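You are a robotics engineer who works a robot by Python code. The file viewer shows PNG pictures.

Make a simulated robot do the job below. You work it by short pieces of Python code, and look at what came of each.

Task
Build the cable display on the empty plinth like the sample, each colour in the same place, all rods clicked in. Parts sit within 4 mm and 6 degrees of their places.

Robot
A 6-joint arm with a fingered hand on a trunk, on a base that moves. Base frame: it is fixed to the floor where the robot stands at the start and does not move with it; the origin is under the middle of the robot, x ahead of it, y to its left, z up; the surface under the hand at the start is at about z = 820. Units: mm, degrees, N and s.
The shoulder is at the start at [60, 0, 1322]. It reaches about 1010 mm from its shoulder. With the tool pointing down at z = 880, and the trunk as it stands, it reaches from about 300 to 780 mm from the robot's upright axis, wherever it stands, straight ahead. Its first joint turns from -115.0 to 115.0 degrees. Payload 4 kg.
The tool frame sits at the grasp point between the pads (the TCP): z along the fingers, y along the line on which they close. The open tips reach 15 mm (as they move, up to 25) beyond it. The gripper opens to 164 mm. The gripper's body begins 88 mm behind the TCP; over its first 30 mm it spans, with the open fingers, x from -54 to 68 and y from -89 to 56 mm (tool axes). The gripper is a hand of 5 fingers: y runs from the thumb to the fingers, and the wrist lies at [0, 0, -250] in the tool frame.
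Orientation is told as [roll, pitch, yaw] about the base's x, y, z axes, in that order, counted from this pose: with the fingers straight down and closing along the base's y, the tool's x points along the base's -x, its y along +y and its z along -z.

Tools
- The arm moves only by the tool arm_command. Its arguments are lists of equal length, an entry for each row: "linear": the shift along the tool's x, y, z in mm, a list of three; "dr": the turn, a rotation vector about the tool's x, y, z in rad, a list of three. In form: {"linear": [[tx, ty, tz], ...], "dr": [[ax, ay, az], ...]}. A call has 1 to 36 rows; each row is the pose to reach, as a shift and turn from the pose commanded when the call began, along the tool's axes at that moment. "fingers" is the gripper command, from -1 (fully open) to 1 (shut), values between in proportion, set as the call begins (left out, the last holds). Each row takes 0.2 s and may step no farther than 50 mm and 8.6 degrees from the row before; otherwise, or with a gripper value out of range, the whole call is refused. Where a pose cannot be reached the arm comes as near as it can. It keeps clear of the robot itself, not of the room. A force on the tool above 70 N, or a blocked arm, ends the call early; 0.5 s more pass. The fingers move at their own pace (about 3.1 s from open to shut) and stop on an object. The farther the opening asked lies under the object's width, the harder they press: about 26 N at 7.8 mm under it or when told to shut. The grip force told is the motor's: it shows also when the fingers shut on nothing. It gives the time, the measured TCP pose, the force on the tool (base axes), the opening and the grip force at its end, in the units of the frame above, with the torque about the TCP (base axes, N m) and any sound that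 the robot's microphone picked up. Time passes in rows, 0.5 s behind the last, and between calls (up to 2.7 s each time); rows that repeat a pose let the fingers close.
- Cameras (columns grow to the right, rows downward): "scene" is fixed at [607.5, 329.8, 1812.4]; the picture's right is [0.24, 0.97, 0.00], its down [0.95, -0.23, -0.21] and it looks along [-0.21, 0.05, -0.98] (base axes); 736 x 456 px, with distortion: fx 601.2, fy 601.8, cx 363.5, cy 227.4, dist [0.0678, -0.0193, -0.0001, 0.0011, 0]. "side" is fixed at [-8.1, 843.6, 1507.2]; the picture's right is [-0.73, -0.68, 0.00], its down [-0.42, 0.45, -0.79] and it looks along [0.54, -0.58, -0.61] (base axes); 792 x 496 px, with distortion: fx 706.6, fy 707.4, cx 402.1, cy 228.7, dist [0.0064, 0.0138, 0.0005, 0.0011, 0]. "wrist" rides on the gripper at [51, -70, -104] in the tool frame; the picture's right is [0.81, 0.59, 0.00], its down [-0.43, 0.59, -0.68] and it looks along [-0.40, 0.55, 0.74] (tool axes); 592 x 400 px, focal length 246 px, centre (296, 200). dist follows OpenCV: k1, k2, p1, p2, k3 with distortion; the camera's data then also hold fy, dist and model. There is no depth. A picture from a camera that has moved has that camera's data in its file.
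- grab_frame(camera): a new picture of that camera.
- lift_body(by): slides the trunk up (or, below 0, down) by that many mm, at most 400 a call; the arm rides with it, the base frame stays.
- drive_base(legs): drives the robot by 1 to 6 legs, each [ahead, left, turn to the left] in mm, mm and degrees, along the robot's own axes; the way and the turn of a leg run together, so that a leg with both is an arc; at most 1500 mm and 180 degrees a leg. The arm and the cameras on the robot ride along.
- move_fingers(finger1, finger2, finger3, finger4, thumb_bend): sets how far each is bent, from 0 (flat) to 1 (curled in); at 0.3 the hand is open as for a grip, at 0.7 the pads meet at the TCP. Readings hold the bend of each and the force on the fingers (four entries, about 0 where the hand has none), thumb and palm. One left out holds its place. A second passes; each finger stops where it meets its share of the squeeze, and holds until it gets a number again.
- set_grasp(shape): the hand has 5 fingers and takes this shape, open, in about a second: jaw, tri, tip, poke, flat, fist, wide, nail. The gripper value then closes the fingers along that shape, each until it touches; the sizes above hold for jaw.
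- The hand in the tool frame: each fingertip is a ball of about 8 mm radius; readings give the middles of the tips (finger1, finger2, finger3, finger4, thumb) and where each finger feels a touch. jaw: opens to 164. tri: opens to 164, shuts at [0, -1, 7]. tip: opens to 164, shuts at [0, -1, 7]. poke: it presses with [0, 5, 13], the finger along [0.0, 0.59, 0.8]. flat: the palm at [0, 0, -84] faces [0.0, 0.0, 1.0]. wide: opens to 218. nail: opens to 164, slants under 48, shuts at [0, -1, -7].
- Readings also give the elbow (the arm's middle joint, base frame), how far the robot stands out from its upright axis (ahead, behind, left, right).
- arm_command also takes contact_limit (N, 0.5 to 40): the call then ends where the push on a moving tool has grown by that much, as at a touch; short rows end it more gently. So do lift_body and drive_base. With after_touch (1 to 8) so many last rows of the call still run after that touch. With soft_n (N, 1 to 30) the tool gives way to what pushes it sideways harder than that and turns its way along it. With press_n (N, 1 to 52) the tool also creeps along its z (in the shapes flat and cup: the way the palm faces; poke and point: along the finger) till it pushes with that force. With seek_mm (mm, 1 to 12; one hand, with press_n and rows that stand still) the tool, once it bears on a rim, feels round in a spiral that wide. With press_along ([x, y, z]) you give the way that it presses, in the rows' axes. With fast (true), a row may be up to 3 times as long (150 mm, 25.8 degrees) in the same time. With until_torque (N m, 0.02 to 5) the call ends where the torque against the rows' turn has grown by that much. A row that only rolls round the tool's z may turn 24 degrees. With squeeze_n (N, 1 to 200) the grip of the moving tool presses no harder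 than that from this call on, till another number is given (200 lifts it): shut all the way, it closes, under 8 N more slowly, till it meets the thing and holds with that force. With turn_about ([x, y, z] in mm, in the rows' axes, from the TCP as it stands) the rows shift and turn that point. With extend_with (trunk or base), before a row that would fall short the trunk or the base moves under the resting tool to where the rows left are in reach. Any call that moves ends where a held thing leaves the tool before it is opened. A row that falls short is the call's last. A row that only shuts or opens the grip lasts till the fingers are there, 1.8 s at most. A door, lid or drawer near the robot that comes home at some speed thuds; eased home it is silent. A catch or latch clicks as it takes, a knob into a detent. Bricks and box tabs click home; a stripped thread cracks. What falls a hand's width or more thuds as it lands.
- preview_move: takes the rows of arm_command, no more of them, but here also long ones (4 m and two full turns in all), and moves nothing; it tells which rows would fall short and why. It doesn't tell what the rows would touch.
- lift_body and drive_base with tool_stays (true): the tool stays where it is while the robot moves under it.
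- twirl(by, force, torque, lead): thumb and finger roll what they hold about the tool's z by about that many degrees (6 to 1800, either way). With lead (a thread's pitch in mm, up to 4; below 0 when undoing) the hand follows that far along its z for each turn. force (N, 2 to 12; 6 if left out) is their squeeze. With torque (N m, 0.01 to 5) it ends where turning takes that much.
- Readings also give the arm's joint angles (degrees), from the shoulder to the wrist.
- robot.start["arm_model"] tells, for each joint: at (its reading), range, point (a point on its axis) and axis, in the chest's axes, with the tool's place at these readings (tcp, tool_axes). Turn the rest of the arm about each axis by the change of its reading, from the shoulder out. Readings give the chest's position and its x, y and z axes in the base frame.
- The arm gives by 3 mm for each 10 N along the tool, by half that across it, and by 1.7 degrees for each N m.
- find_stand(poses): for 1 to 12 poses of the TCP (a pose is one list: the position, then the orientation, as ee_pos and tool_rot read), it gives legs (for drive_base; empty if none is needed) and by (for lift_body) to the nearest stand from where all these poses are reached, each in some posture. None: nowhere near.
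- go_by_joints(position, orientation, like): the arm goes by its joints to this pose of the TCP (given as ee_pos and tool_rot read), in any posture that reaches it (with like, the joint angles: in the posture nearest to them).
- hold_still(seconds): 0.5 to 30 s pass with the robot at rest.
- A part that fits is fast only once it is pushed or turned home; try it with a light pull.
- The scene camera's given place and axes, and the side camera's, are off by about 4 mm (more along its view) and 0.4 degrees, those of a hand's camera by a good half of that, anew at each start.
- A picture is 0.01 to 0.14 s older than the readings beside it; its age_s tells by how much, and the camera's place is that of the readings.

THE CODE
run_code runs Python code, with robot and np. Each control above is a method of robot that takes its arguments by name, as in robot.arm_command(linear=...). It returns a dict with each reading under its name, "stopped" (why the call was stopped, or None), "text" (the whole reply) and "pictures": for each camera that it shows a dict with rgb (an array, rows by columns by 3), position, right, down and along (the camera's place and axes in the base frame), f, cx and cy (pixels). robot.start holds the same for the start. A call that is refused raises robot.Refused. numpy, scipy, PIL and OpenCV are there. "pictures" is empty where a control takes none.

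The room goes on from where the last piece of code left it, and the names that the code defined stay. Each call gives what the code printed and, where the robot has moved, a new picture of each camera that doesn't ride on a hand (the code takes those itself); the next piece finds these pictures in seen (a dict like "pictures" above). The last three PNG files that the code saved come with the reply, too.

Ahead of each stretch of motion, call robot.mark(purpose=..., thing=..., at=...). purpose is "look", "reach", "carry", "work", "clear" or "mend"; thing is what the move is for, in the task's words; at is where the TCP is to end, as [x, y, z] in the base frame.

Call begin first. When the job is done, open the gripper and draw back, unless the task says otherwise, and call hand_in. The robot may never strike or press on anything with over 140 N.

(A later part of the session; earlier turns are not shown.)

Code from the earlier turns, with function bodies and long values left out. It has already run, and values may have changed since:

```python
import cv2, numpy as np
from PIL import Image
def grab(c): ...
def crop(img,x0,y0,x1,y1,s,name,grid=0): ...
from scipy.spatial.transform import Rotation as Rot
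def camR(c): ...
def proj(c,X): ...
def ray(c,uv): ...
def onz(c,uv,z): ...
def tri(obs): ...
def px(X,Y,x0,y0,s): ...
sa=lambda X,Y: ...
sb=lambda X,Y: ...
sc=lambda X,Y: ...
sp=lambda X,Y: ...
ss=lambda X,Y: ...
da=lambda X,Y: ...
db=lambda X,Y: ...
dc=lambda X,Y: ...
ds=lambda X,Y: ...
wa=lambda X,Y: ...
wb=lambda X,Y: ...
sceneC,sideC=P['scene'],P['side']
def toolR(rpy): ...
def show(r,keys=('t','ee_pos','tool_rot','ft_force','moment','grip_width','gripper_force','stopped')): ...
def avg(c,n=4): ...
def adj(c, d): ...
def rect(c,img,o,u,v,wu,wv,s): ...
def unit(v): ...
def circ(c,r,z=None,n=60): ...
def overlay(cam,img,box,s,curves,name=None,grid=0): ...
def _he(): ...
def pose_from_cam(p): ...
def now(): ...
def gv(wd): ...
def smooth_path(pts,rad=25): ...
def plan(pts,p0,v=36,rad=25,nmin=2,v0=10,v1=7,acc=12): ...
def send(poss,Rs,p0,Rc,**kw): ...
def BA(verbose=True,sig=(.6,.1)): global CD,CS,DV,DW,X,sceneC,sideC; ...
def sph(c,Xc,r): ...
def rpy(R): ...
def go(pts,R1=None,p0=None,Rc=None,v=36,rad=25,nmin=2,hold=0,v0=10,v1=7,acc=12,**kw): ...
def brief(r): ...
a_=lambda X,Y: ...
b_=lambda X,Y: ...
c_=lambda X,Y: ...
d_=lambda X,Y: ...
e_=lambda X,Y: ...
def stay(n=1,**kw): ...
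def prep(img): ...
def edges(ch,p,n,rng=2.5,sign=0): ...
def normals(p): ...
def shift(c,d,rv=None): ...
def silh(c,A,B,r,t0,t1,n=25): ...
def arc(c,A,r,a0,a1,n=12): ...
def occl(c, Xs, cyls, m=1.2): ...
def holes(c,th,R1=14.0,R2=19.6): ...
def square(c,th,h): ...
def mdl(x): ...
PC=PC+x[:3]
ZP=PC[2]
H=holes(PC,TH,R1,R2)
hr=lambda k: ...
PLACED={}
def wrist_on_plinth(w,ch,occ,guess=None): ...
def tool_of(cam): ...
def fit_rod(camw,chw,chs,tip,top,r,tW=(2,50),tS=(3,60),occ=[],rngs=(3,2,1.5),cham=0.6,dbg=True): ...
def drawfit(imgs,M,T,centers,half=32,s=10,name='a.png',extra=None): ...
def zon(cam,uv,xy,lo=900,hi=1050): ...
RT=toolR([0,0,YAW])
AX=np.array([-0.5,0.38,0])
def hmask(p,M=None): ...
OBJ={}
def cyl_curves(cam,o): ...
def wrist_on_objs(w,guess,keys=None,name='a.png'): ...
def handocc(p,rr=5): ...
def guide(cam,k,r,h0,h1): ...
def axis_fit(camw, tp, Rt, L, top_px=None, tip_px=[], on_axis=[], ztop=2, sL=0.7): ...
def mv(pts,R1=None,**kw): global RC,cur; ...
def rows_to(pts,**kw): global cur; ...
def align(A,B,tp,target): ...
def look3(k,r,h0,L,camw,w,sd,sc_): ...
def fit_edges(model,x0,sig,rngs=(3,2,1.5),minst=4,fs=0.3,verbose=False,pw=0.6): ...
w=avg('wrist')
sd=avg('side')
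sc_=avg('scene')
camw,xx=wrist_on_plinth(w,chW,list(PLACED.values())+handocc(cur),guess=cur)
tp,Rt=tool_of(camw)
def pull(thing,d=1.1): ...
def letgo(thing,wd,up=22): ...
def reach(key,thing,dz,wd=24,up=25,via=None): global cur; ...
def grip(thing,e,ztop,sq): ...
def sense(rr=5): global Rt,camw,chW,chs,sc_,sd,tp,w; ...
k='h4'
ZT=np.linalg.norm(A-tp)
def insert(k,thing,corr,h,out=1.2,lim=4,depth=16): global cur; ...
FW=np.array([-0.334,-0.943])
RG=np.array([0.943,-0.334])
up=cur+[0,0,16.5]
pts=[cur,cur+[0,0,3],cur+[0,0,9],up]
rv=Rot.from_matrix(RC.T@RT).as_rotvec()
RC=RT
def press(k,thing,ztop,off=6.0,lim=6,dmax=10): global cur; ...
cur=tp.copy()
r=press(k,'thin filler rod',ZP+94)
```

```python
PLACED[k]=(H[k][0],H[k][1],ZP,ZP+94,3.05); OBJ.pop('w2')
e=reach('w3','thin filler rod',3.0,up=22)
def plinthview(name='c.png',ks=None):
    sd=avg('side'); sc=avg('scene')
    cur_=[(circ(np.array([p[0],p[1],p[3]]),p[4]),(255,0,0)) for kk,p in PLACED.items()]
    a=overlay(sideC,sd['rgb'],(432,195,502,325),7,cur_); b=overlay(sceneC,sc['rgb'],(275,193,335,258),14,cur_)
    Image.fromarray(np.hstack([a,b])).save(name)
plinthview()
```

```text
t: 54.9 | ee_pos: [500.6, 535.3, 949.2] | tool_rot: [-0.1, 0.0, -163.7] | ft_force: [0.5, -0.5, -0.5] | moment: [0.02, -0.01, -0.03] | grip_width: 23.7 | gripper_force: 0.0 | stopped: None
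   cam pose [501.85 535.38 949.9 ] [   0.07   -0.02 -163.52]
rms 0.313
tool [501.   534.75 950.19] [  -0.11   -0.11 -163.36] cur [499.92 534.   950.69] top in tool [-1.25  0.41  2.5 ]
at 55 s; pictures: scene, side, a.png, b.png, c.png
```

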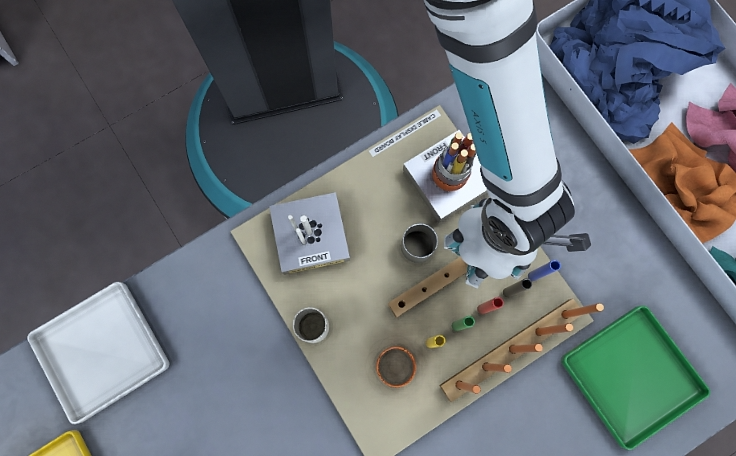

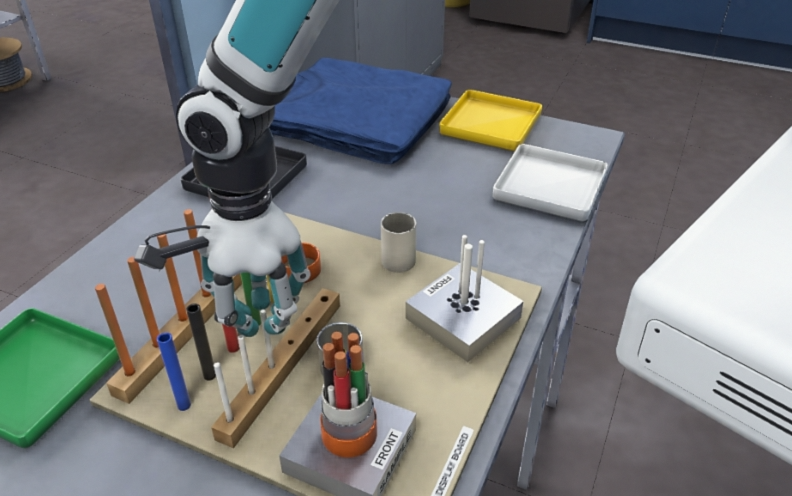

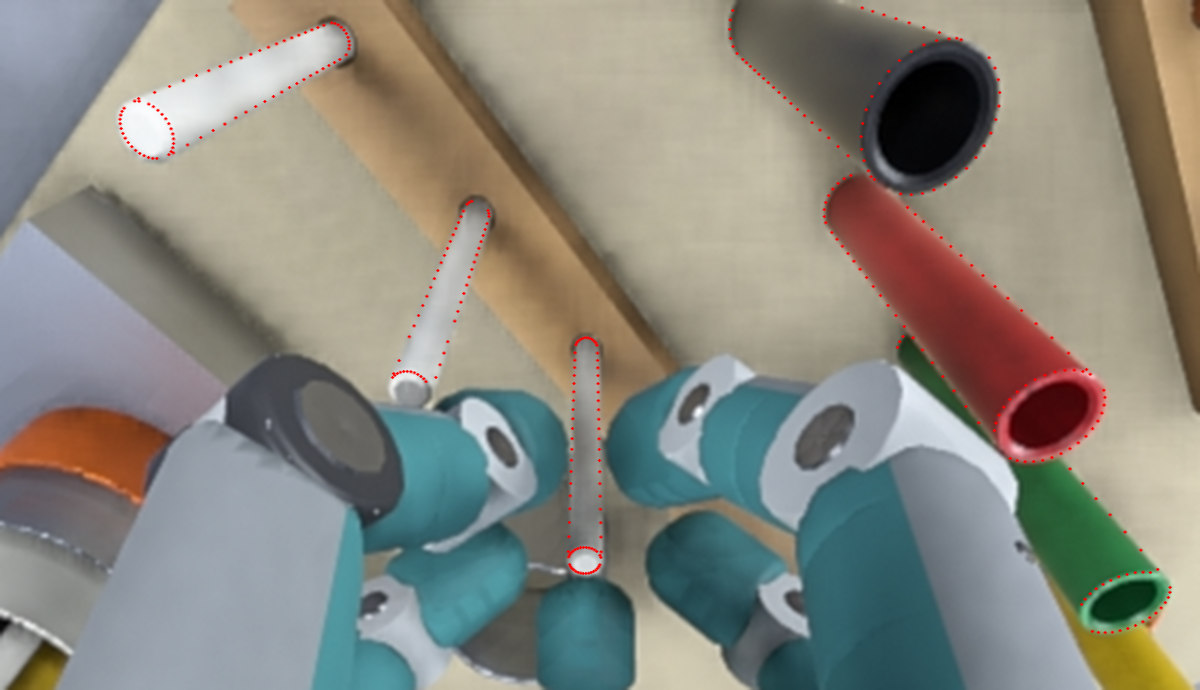

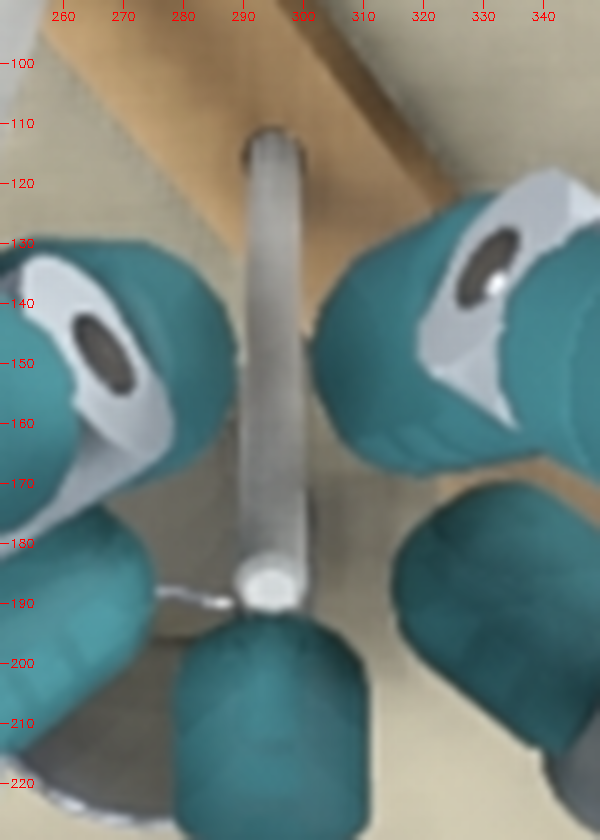

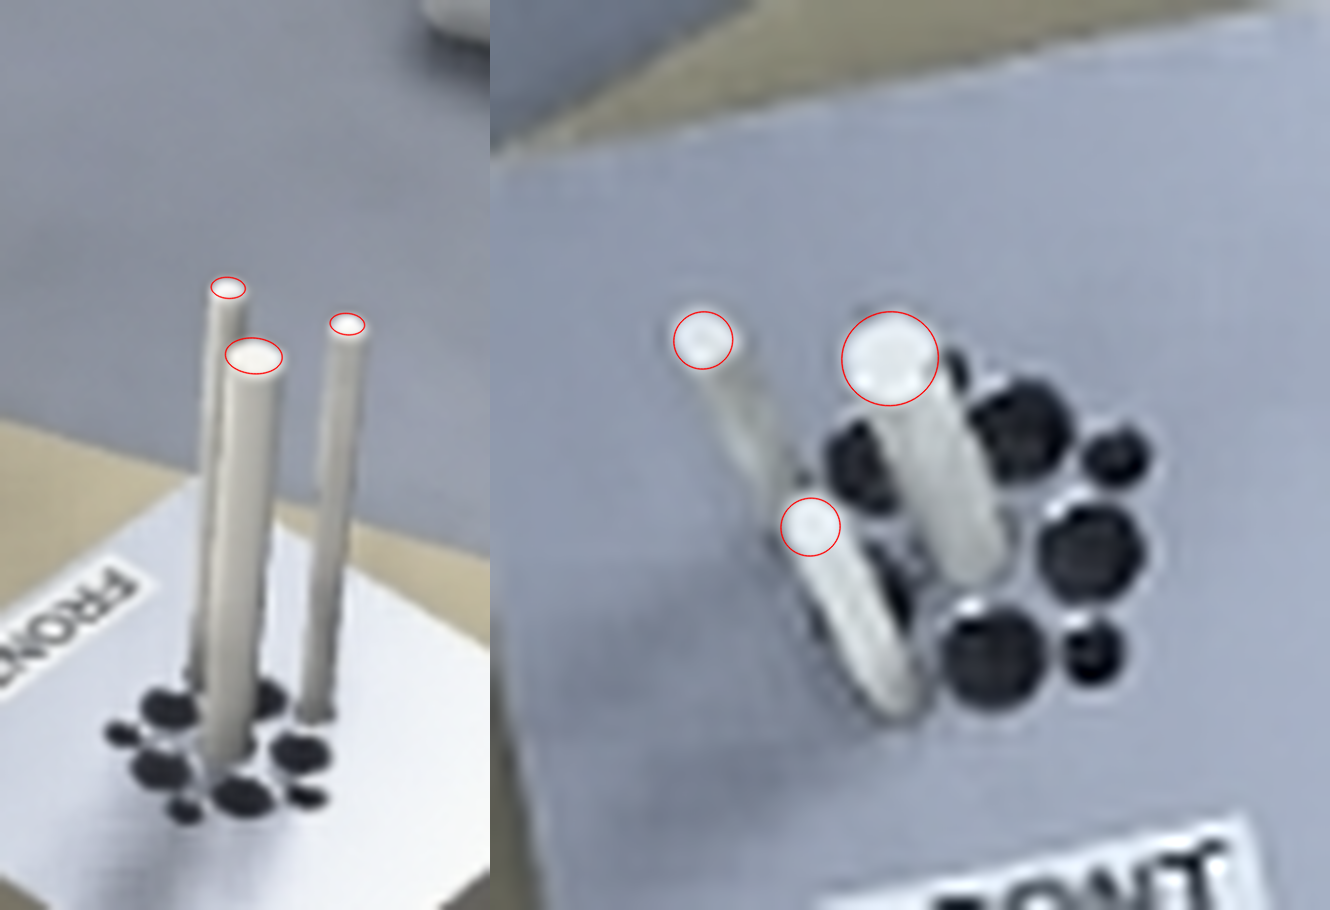

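```python
r=grip('thin filler rod',e,2.5,14)
k='h2'
hov=np.r_[H[k][:2],ZP+110+7]-RT@AX
robot.mark(purpose='carry',thing='thin filler rod',at=hov.round(1).tolist())
r=mv([cur+[0,0,68],np.r_[H[k][:2]+[-2,45],1008],hov+[0,0,6],hov],rad=[28,25,5],v=36,v0=8,v1=5,acc=8); brief(r); print(r['fingertips'],r['finger forces'])
sense(); look3(k,3.05,tp[2]-110-ZP,110,camw,w,sd,sc_)
```

```text
GRIP 0.2 10.0 [6.3, 5.8, 8.0, 5.3, 8.3, 0.0] [[7.9, -2.4, 10.3], [5.1, 7.8, 8.4], [-5.2, 8.4, 10.8], [-7.5, -2.5, 9.3], [0.1, -8.5, 8.3]] [0.4, -0.2, 0.5]
t: 60.0 | ee_pos: [373.6, 295.5, 981.7] | tool_rot: [-0.1, -0.1, -163.8] | ft_force: [-0.4, -0.3, 0.7] | moment: [-0.01, 0.01, -0.02] | grip_width: 0.2 | gripper_force: 10.0 | stopped: None
   touch : [[1.6, -0.2, 9.5], [2.8, 3.6, 7.7], [-1.5, 3.8, 11.1], [-3.6, 0.4, 7.5], [0.2, -2.0, 8.0]]
   cam pose [374.72 295.75 983.45] [  -0.12   -0.11 -163.5 ]
[[7.7, -2.5, 10.3], [5.4, 7.0, 7.4], [-4.3, 7.7, 11.5], [-9.1, -1.7, 7.6], [-0.7, -7.4, 7.7]] [12.7, 11.8, 13.5, 7.0, 13.0, 0.0]
tool [375.5  295.41 983.88] [  -0.12   -0.11 -163.49] cur [375.52 295.96 983.65]
at 60 s; pictures: scene, side, a.png, b.png, c.png
```

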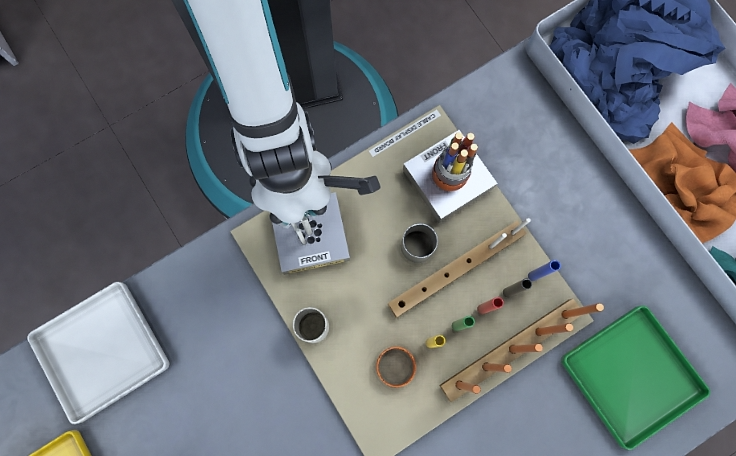

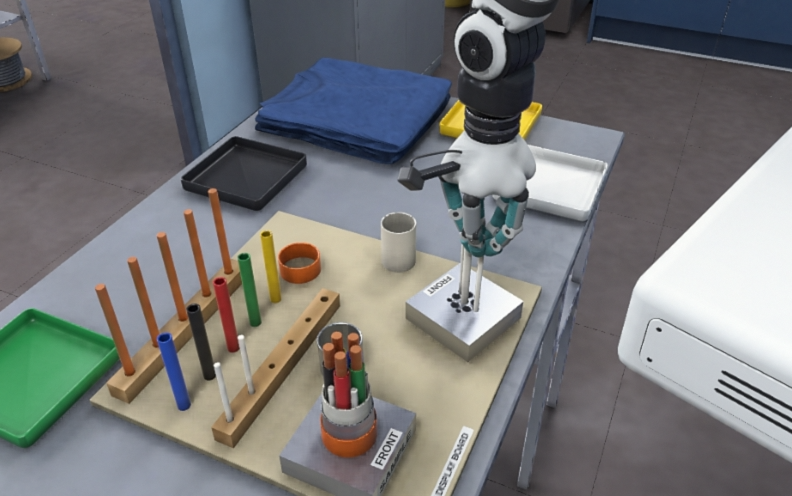

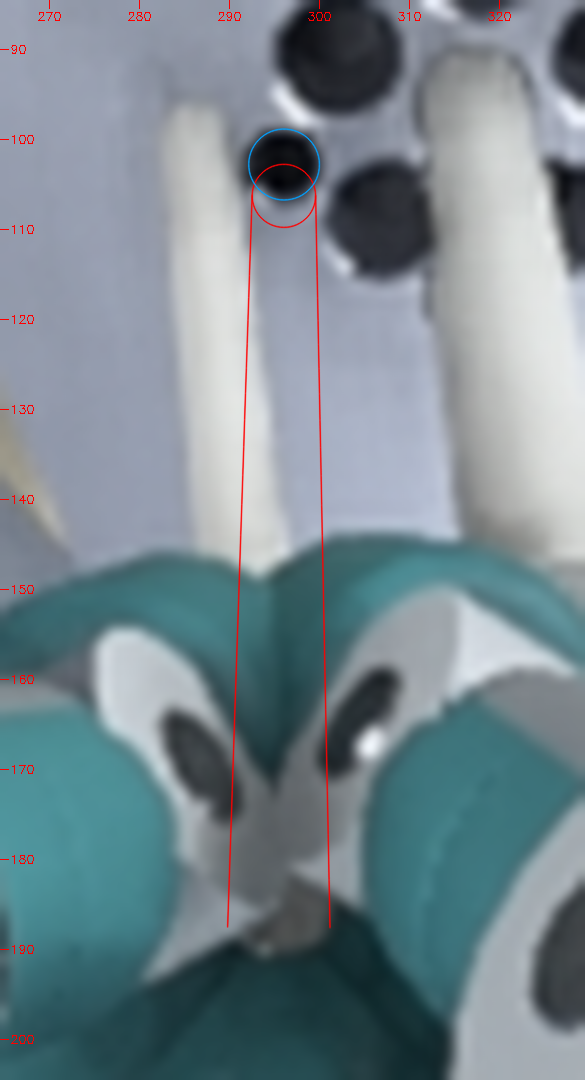

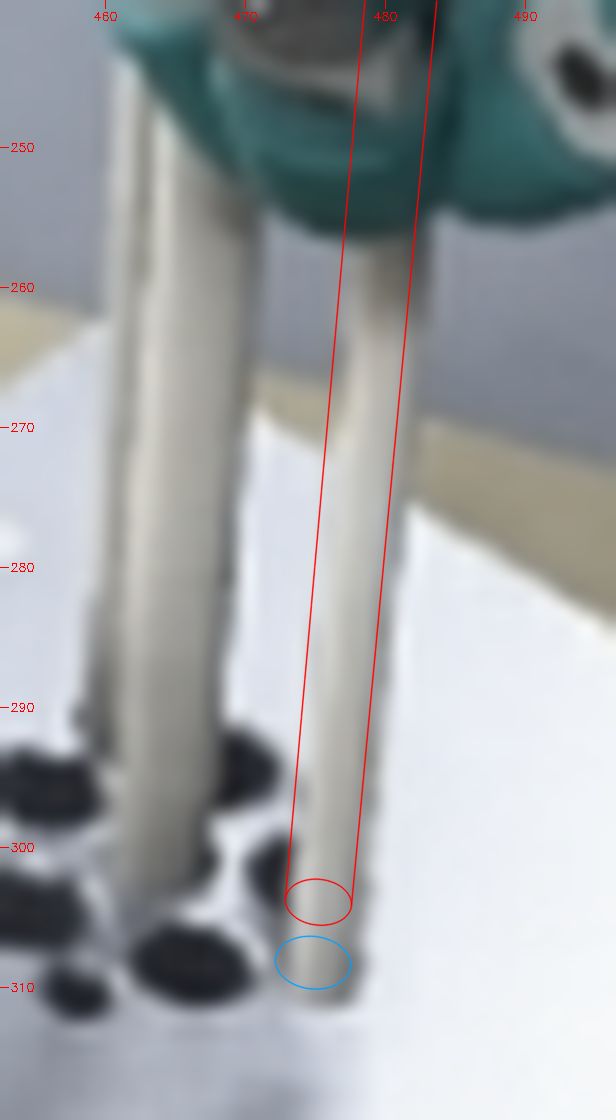

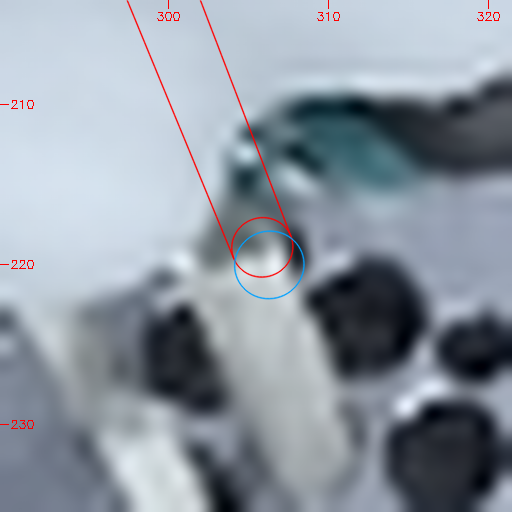

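```python
A,B=axis_fit(camw,tp,Rt,110,None,[(camw,(285.7,98.5),.3),(sideC,(475.6,310.3),.3)],[(camw,(291.0,140),.25),(sideC,(478.5,280),.3),(sideC,(480.6,260),.3)],ztop=1)
print('tip-hole',A-H[k],'top-hole',B-H[k],'top in tool',Rt.T@(B-tp),proj(camw,B))
def setup(k,thing,A,B,h=3.5,rr=3.05,L=110):
    global cur,ZT
    cur=tp.copy(); ZT=(tp-A)@unit(B-A)
    p1,Rf=align(A,B,tp,H[k]+[0,0,h]); print('move',p1-cur,ZT)
    robot.mark(purpose='carry',thing=thing,at=p1.round(1).tolist())
    r=mv([p1],R1=Rf@RC,nmin=2); brief(r)
    sense(rr+2); look3(k,rr,tp[2]-ZT-ZP,L,camw,w,sd,sc_); print('tip height',tp[2]-ZT-ZP)
setup(k,'thin filler rod',A,B,h=4)
```

```text
res [ 0.37 -0.72  2.08  0.94  0.01  1.59 -1.66  0.92 -0.9   1.01  1.26] sd [0.21 0.31 0.57 0.29 0.53 0.72]
tip-hole [-6.46  8.24  5.53] top-hole [ -0.09  -2.3  115.1 ] top in tool [-1.07  2.04  2.13] [[296.74 188.33]]
move [-0.01  2.48 -1.04] 112.18714672353474
t: 60.9 | ee_pos: [373.9, 299.6, 980.7] | tool_rot: [6.0, 1.7, -163.6] | ft_force: [-1.0, 0.7, 0.7] | moment: [-0.02, 0.02, 0.03] | grip_width: 0.2 | gripper_force: 9.7 | stopped: None
   touch : [[2.7, -0.1, 10.1], [2.4, 4.5, 7.9], [-1.2, 3.9, 11.4], [-3.6, 1.9, 7.1], [-0.5, -1.8, 8.0]]
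   cam pose [375.28 297.68 981.33] [   6.22    1.7  -163.46]
tool [375.47 298.59 982.14] [   6.22    1.71 -163.45] cur [375.49 297.88 982.84]
tip height 3.299910903587943
at 61 s; pictures: scene, side, a.png, b.png, c.png
```

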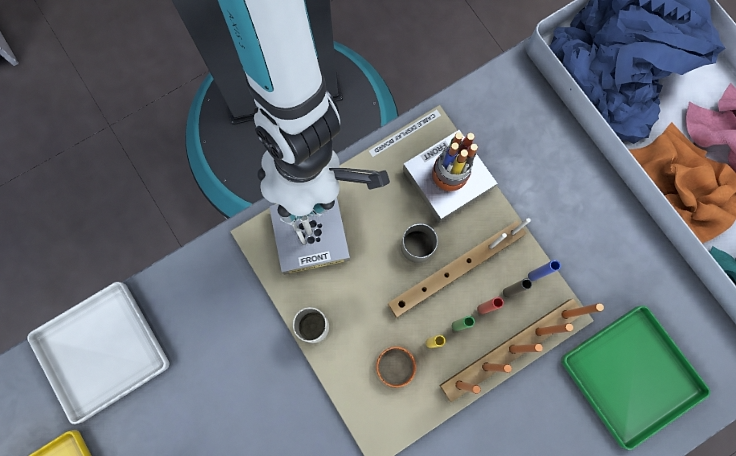

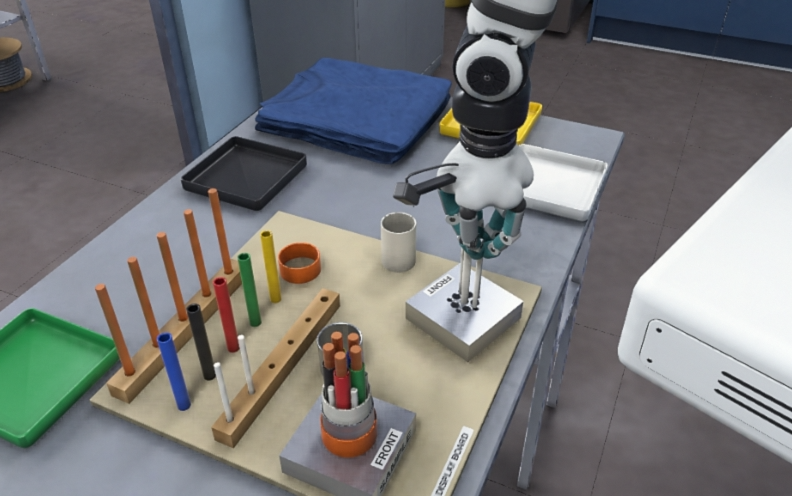

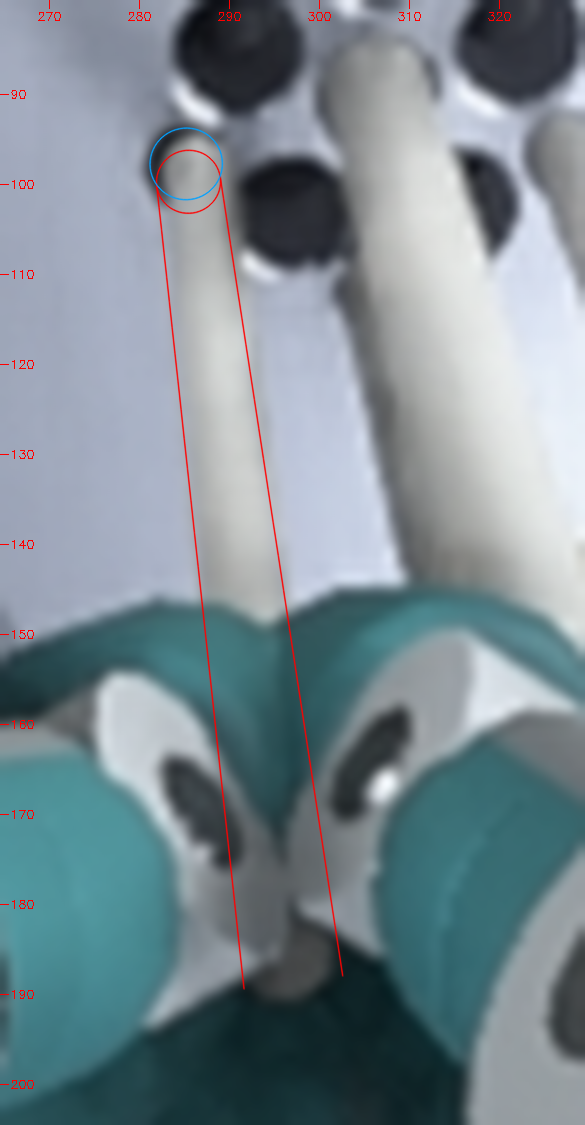

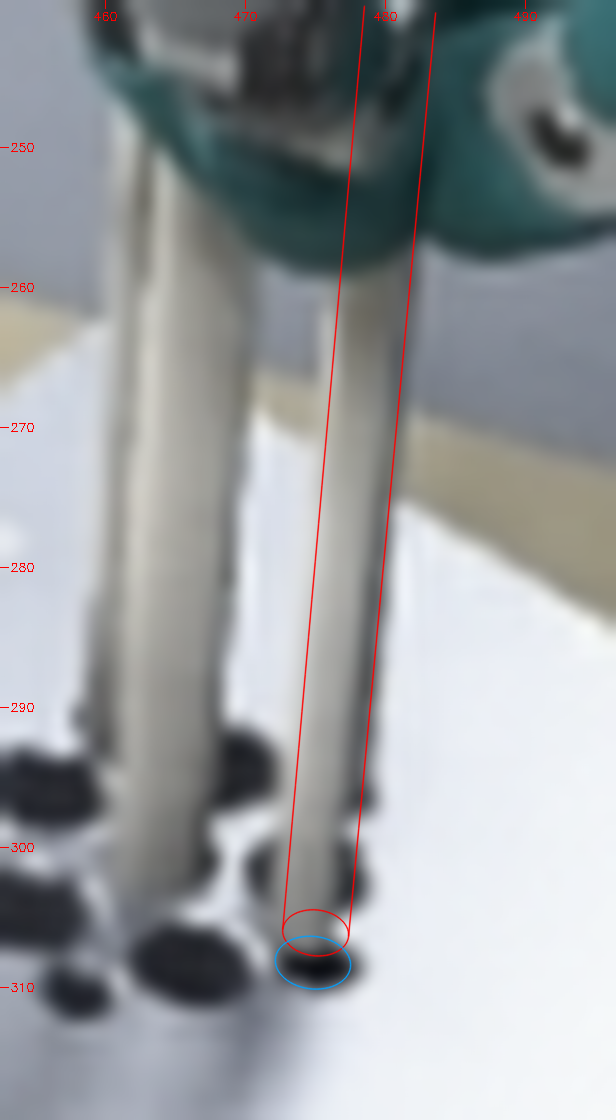

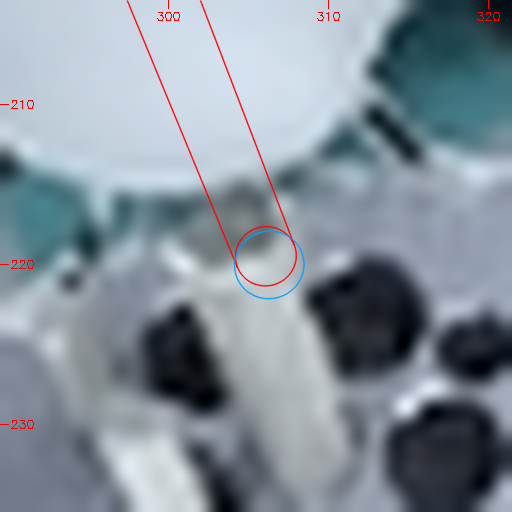

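```python
r=insert(k,'thin filler rod',1.5*FW-0.5*RG,tp[2]-ZT-ZP,out=0.5)
look3(k,3.05,0,94,camw,w,sd,sc_)
```

```text
STOPPED stopped in row 13: the force on the tool changed by as much as was asked; the commanded pose now lies on the row's line, as far along as the tool got
t: 64.0 | ee_pos: [371.9, 299.2, 961.6] | tool_rot: [6.0, 1.7, -163.6] | ft_force: [0.5, -1.2, -1.0] | moment: [-0.01, 0.01, -0.01] | grip_width: 0.2 | gripper_force: 14.1 | stopped: stopped in row 13: the force on the tool changed by as much as was asked; the commanded pose now lies on the row's line, as far along as the tool got
   touch : [[1.3, 0.9, 10.8], [2.2, 5.6, 7.8], [-1.8, 4.9, 11.0], [-4.2, 0.8, 6.9], [-0.2, -1.9, 8.0]]
   heard : snap
   stopped in row 13 : the force on the tool changed by as much as was asked; the commanded pose now lies on the row's line, as far along as the tool got
   cam pose [373.71 297.56 961.77] [   6.26    1.71 -163.53]
[14.4, 18.3, 19.6, 9.6, 17.1, 0.0]
tool [374.14 297.53 962.96] [   6.26    1.72 -163.51] cur [374.   297.35 962.3 ]
went down 19.174502327529467 of 19.299910903587943
at 64 s; pictures: scene, side, a.png, b.png, c.png
```

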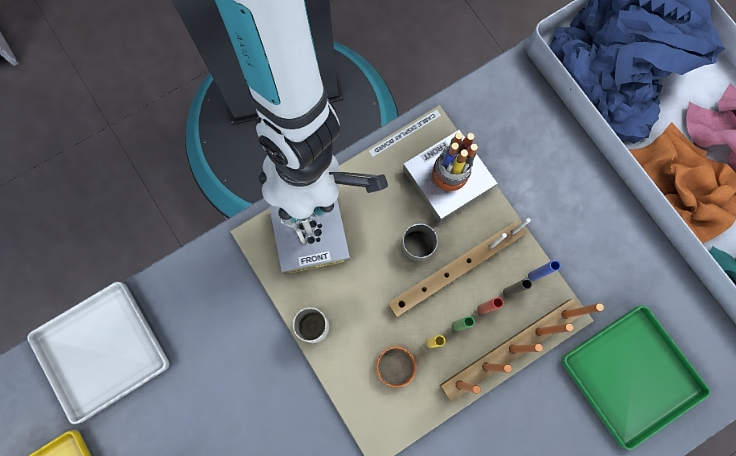

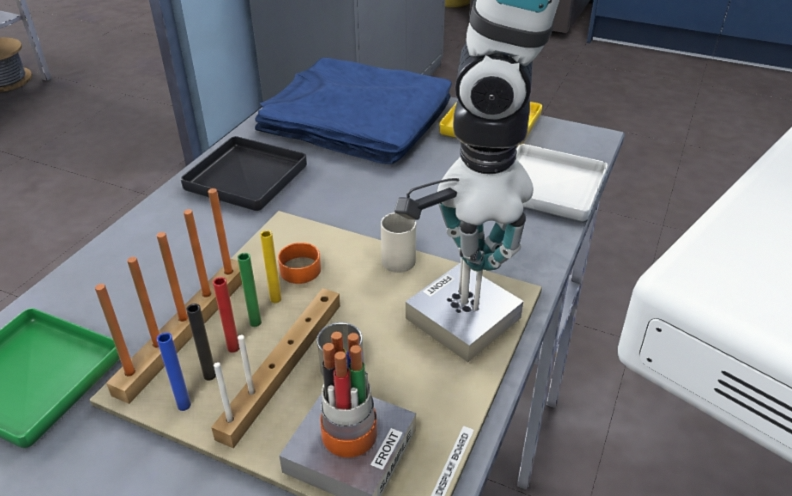

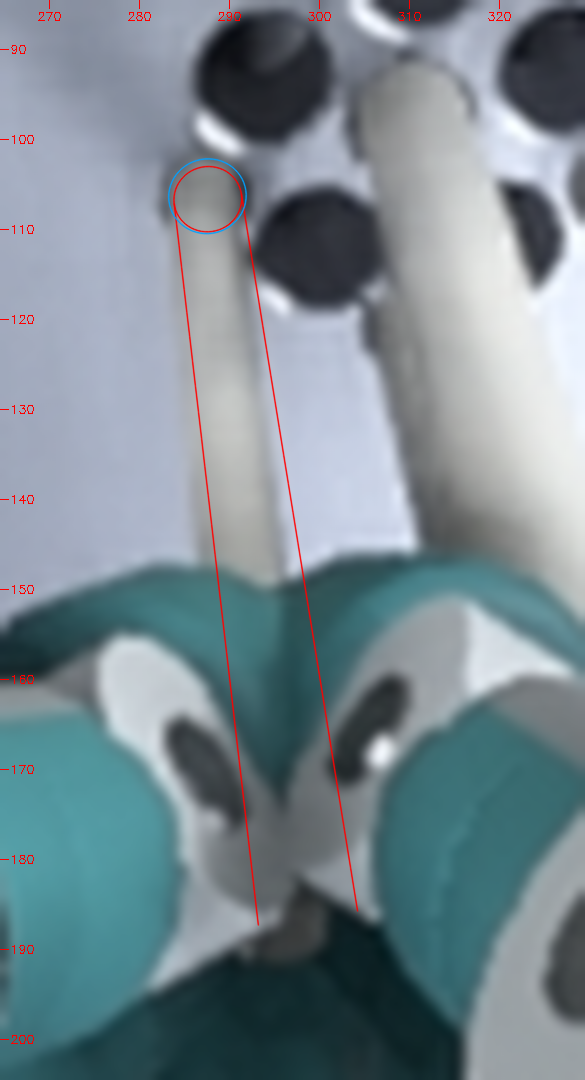

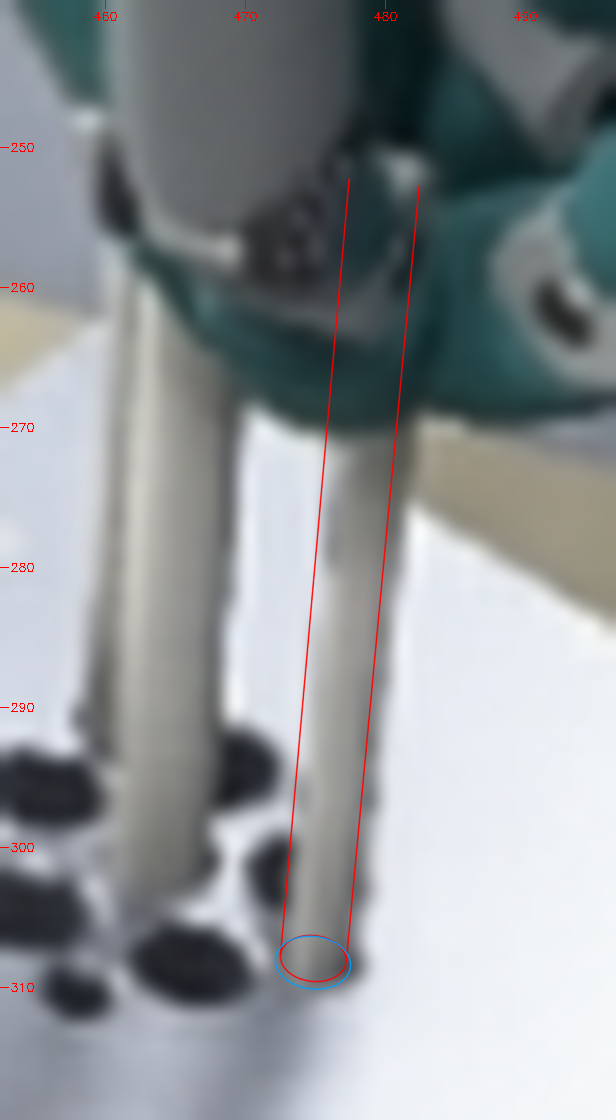

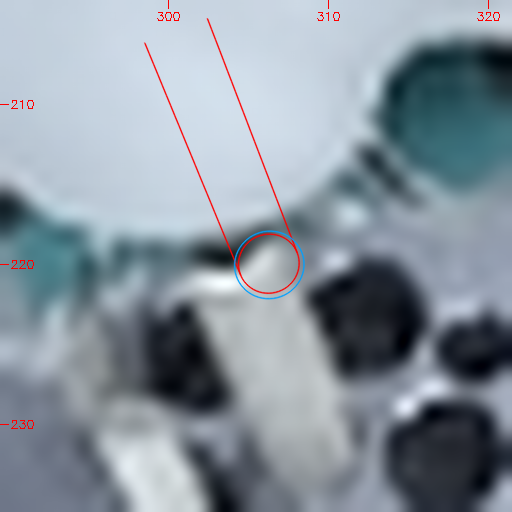

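```python
r=pull('thin filler rod')
if r['ft_force'][2]<-2:
    letgo('thin filler rod',9.0)
    PLACED[k]=(H[k][0],H[k][1],ZP,ZP+94,3.05); OBJ.pop('w3')
    e=reach('w4','thin filler rod',3.0)
    plinthview()
    def grip(thing,e,ztop,fing,sq=200):
        d=RC@np.array([e[0],e[1],e[2]-ztop])
        robot.mark(purpose='reach',thing=thing,at=(cur+d).round(1).tolist())
        if np.hypot(*d[:2])>0.9 or abs(d[2])>1.0: rows_to([cur+d])
        r=stay(1,fingers=fing,squeeze_n=sq); print('GRIP',r['grip_width'],r['gripper_force'],r['finger forces'],r['fingertips'],r['ft_force'],r.get('touch'))
        return r
    r=grip('thin filler rod',e,2.5,gv(1.5))
    crop(avg('wrist')['rgb'],250,90,350,230,6,'b.png',10)
```

```text
PULL force -1.0 -> [0.8, 0.5, -4.9] None None
LET GO 9.3 [0.6, 0.3, 0.6] None None
t: 70.5 | ee_pos: [485.8, 574.8, 950.2] | tool_rot: [-0.2, 0.0, -163.7] | ft_force: [1.0, -0.3, -0.5] | moment: [-0.03, 0.01, -0.01] | grip_width: 23.0 | gripper_force: 0.1 | stopped: None
   cam pose [487.17 573.78 951.92] [   0.05    0.05 -163.59]
rms 0.299
tool [486.3  573.91 951.7 ] [  -0.04   -0.01 -163.52] cur [485.99 574.47 950.67] top in tool [-0.14 -0.62  4.03]
GRIP 0.0 18.1 [16.1, 21.2, 15.7, 19.3, 19.9, 0.0] [[9.3, -1.8, 7.2], [3.7, 7.1, 8.3], [-4.8, 5.5, 6.8], [-6.9, -2.5, 8.3], [0.3, -8.5, 6.0]] [0.5, -0.5, 0.1] [[3.8, -1.0, 7.2], [2.5, 2.3, 8.9], [-2.5, 2.3, 7.5], [-1.7, -2.2, 7.2], [-0.8, -4.1, 5.1]]
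at 73 s; pictures: scene, side, a.png, c.png, b.png
```

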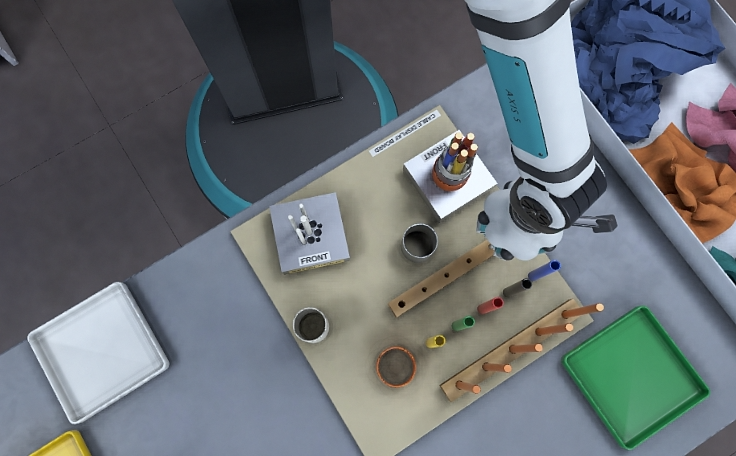

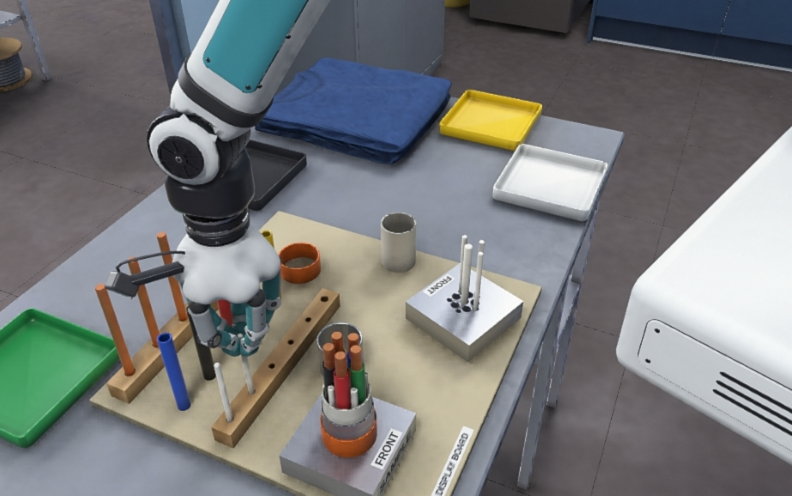

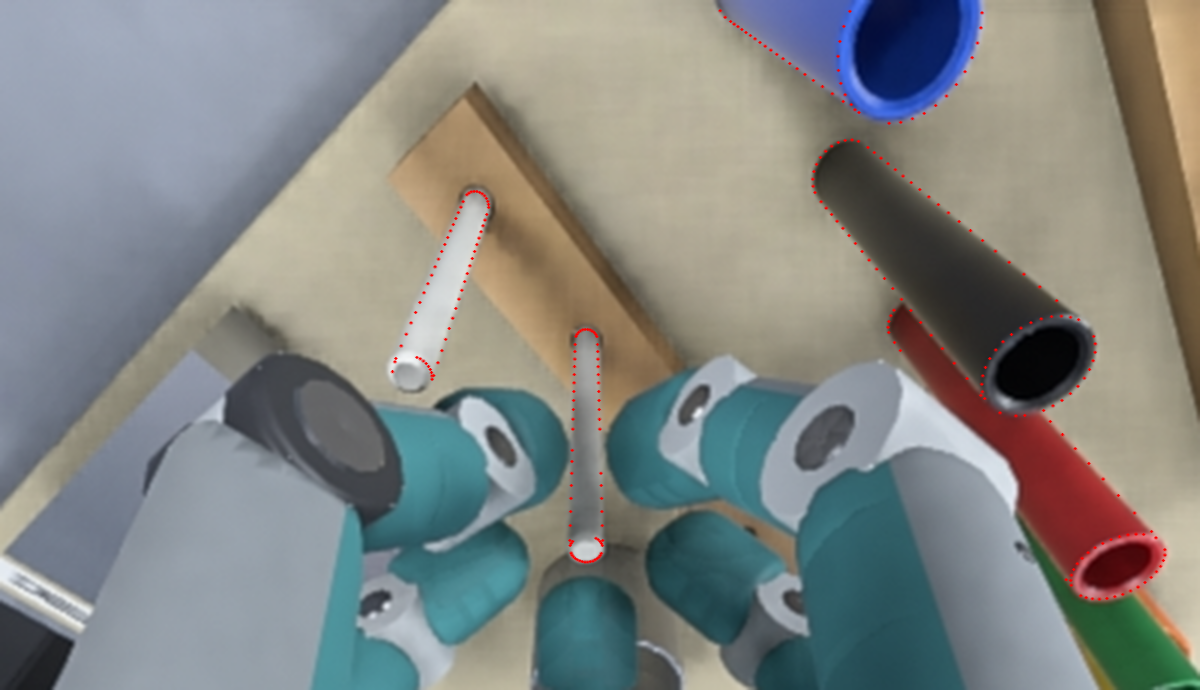

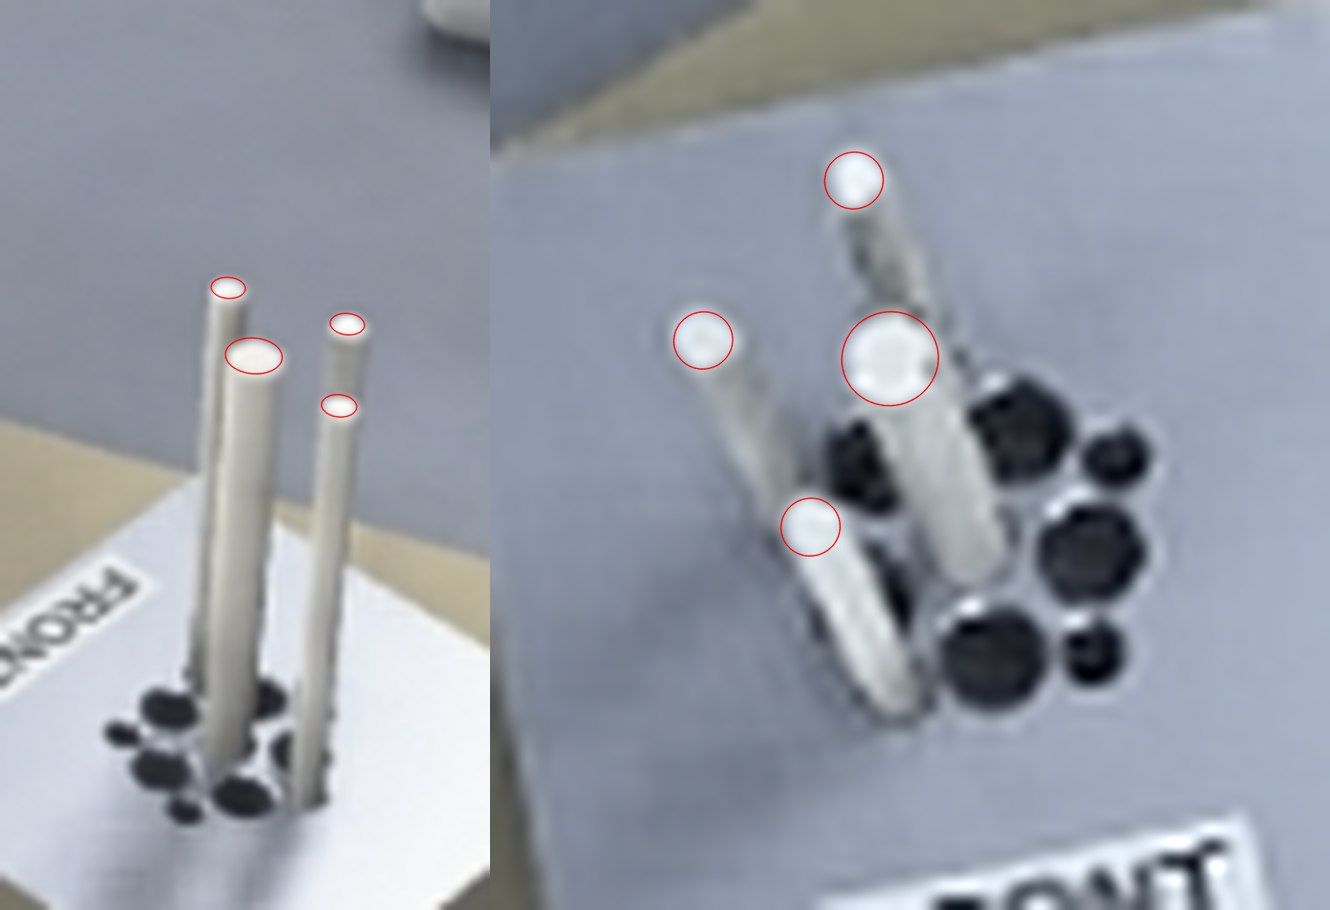

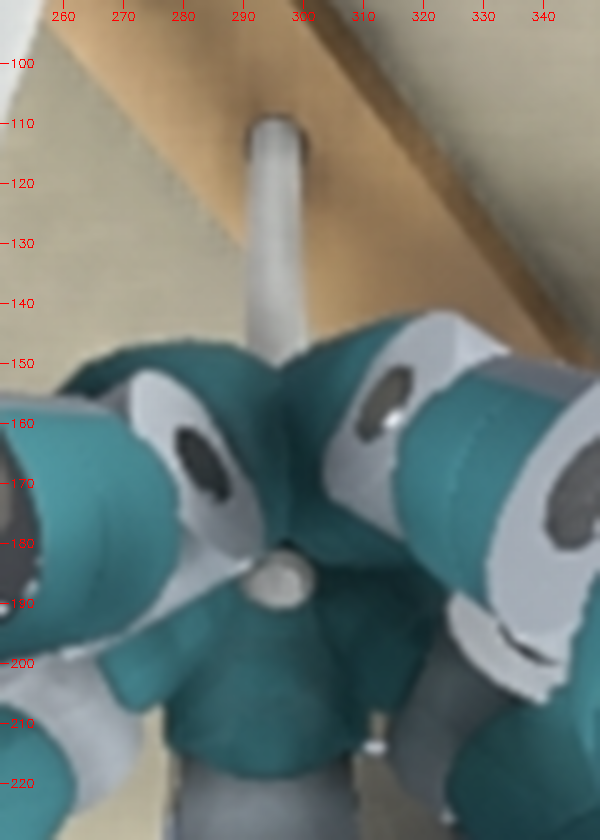

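```python
k='h0'
hov=np.r_[H[k][:2],ZP+111+8]-RT@AX
robot.mark(purpose='carry',thing='thin filler rod',at=hov.round(1).tolist())
r=mv([cur+[0,0,68],np.r_[H[k][:2]+[16,40],1010],hov+[0,0,6],hov],rad=[28,25,5],v=38,v0=8,v1=5,acc=8); brief(r); print(r['fingertips'],r['finger forces'])
sense(); look3(k,3.05,tp[2]-111-ZP,110,camw,w,sd,sc_)
```

```text
t: 76.3 | ee_pos: [407.6, 307.3, 983.8] | tool_rot: [-0.2, 0.0, -163.7] | ft_force: [0.5, 0.3, 0.3] | moment: [0.01, -0.01, 0.02] | grip_width: 0.2 | gripper_force: 17.9 | stopped: None
   touch : [[3.8, -0.6, 6.1], [2.5, 2.8, 9.2], [-1.1, 2.4, 6.9], [-1.9, -1.9, 7.4], [-0.3, -3.9, 5.9]]
   cam pose [409.64 306.23 983.71] [  -0.02   -0.05 -163.54]
[[7.7, -4.2, 6.3], [3.7, 7.1, 8.3], [-4.8, 5.5, 6.8], [-7.4, -3.6, 7.1], [0.3, -8.5, 6.0]] [15.8, 19.7, 15.2, 18.3, 20.1, 0.1]
tool [410.17 306.07 985.47] [  -0.02   -0.05 -163.54] cur [411.04 306.5  985.65]
at 76 s; pictures: scene, side, a.png, b.png, c.png
```

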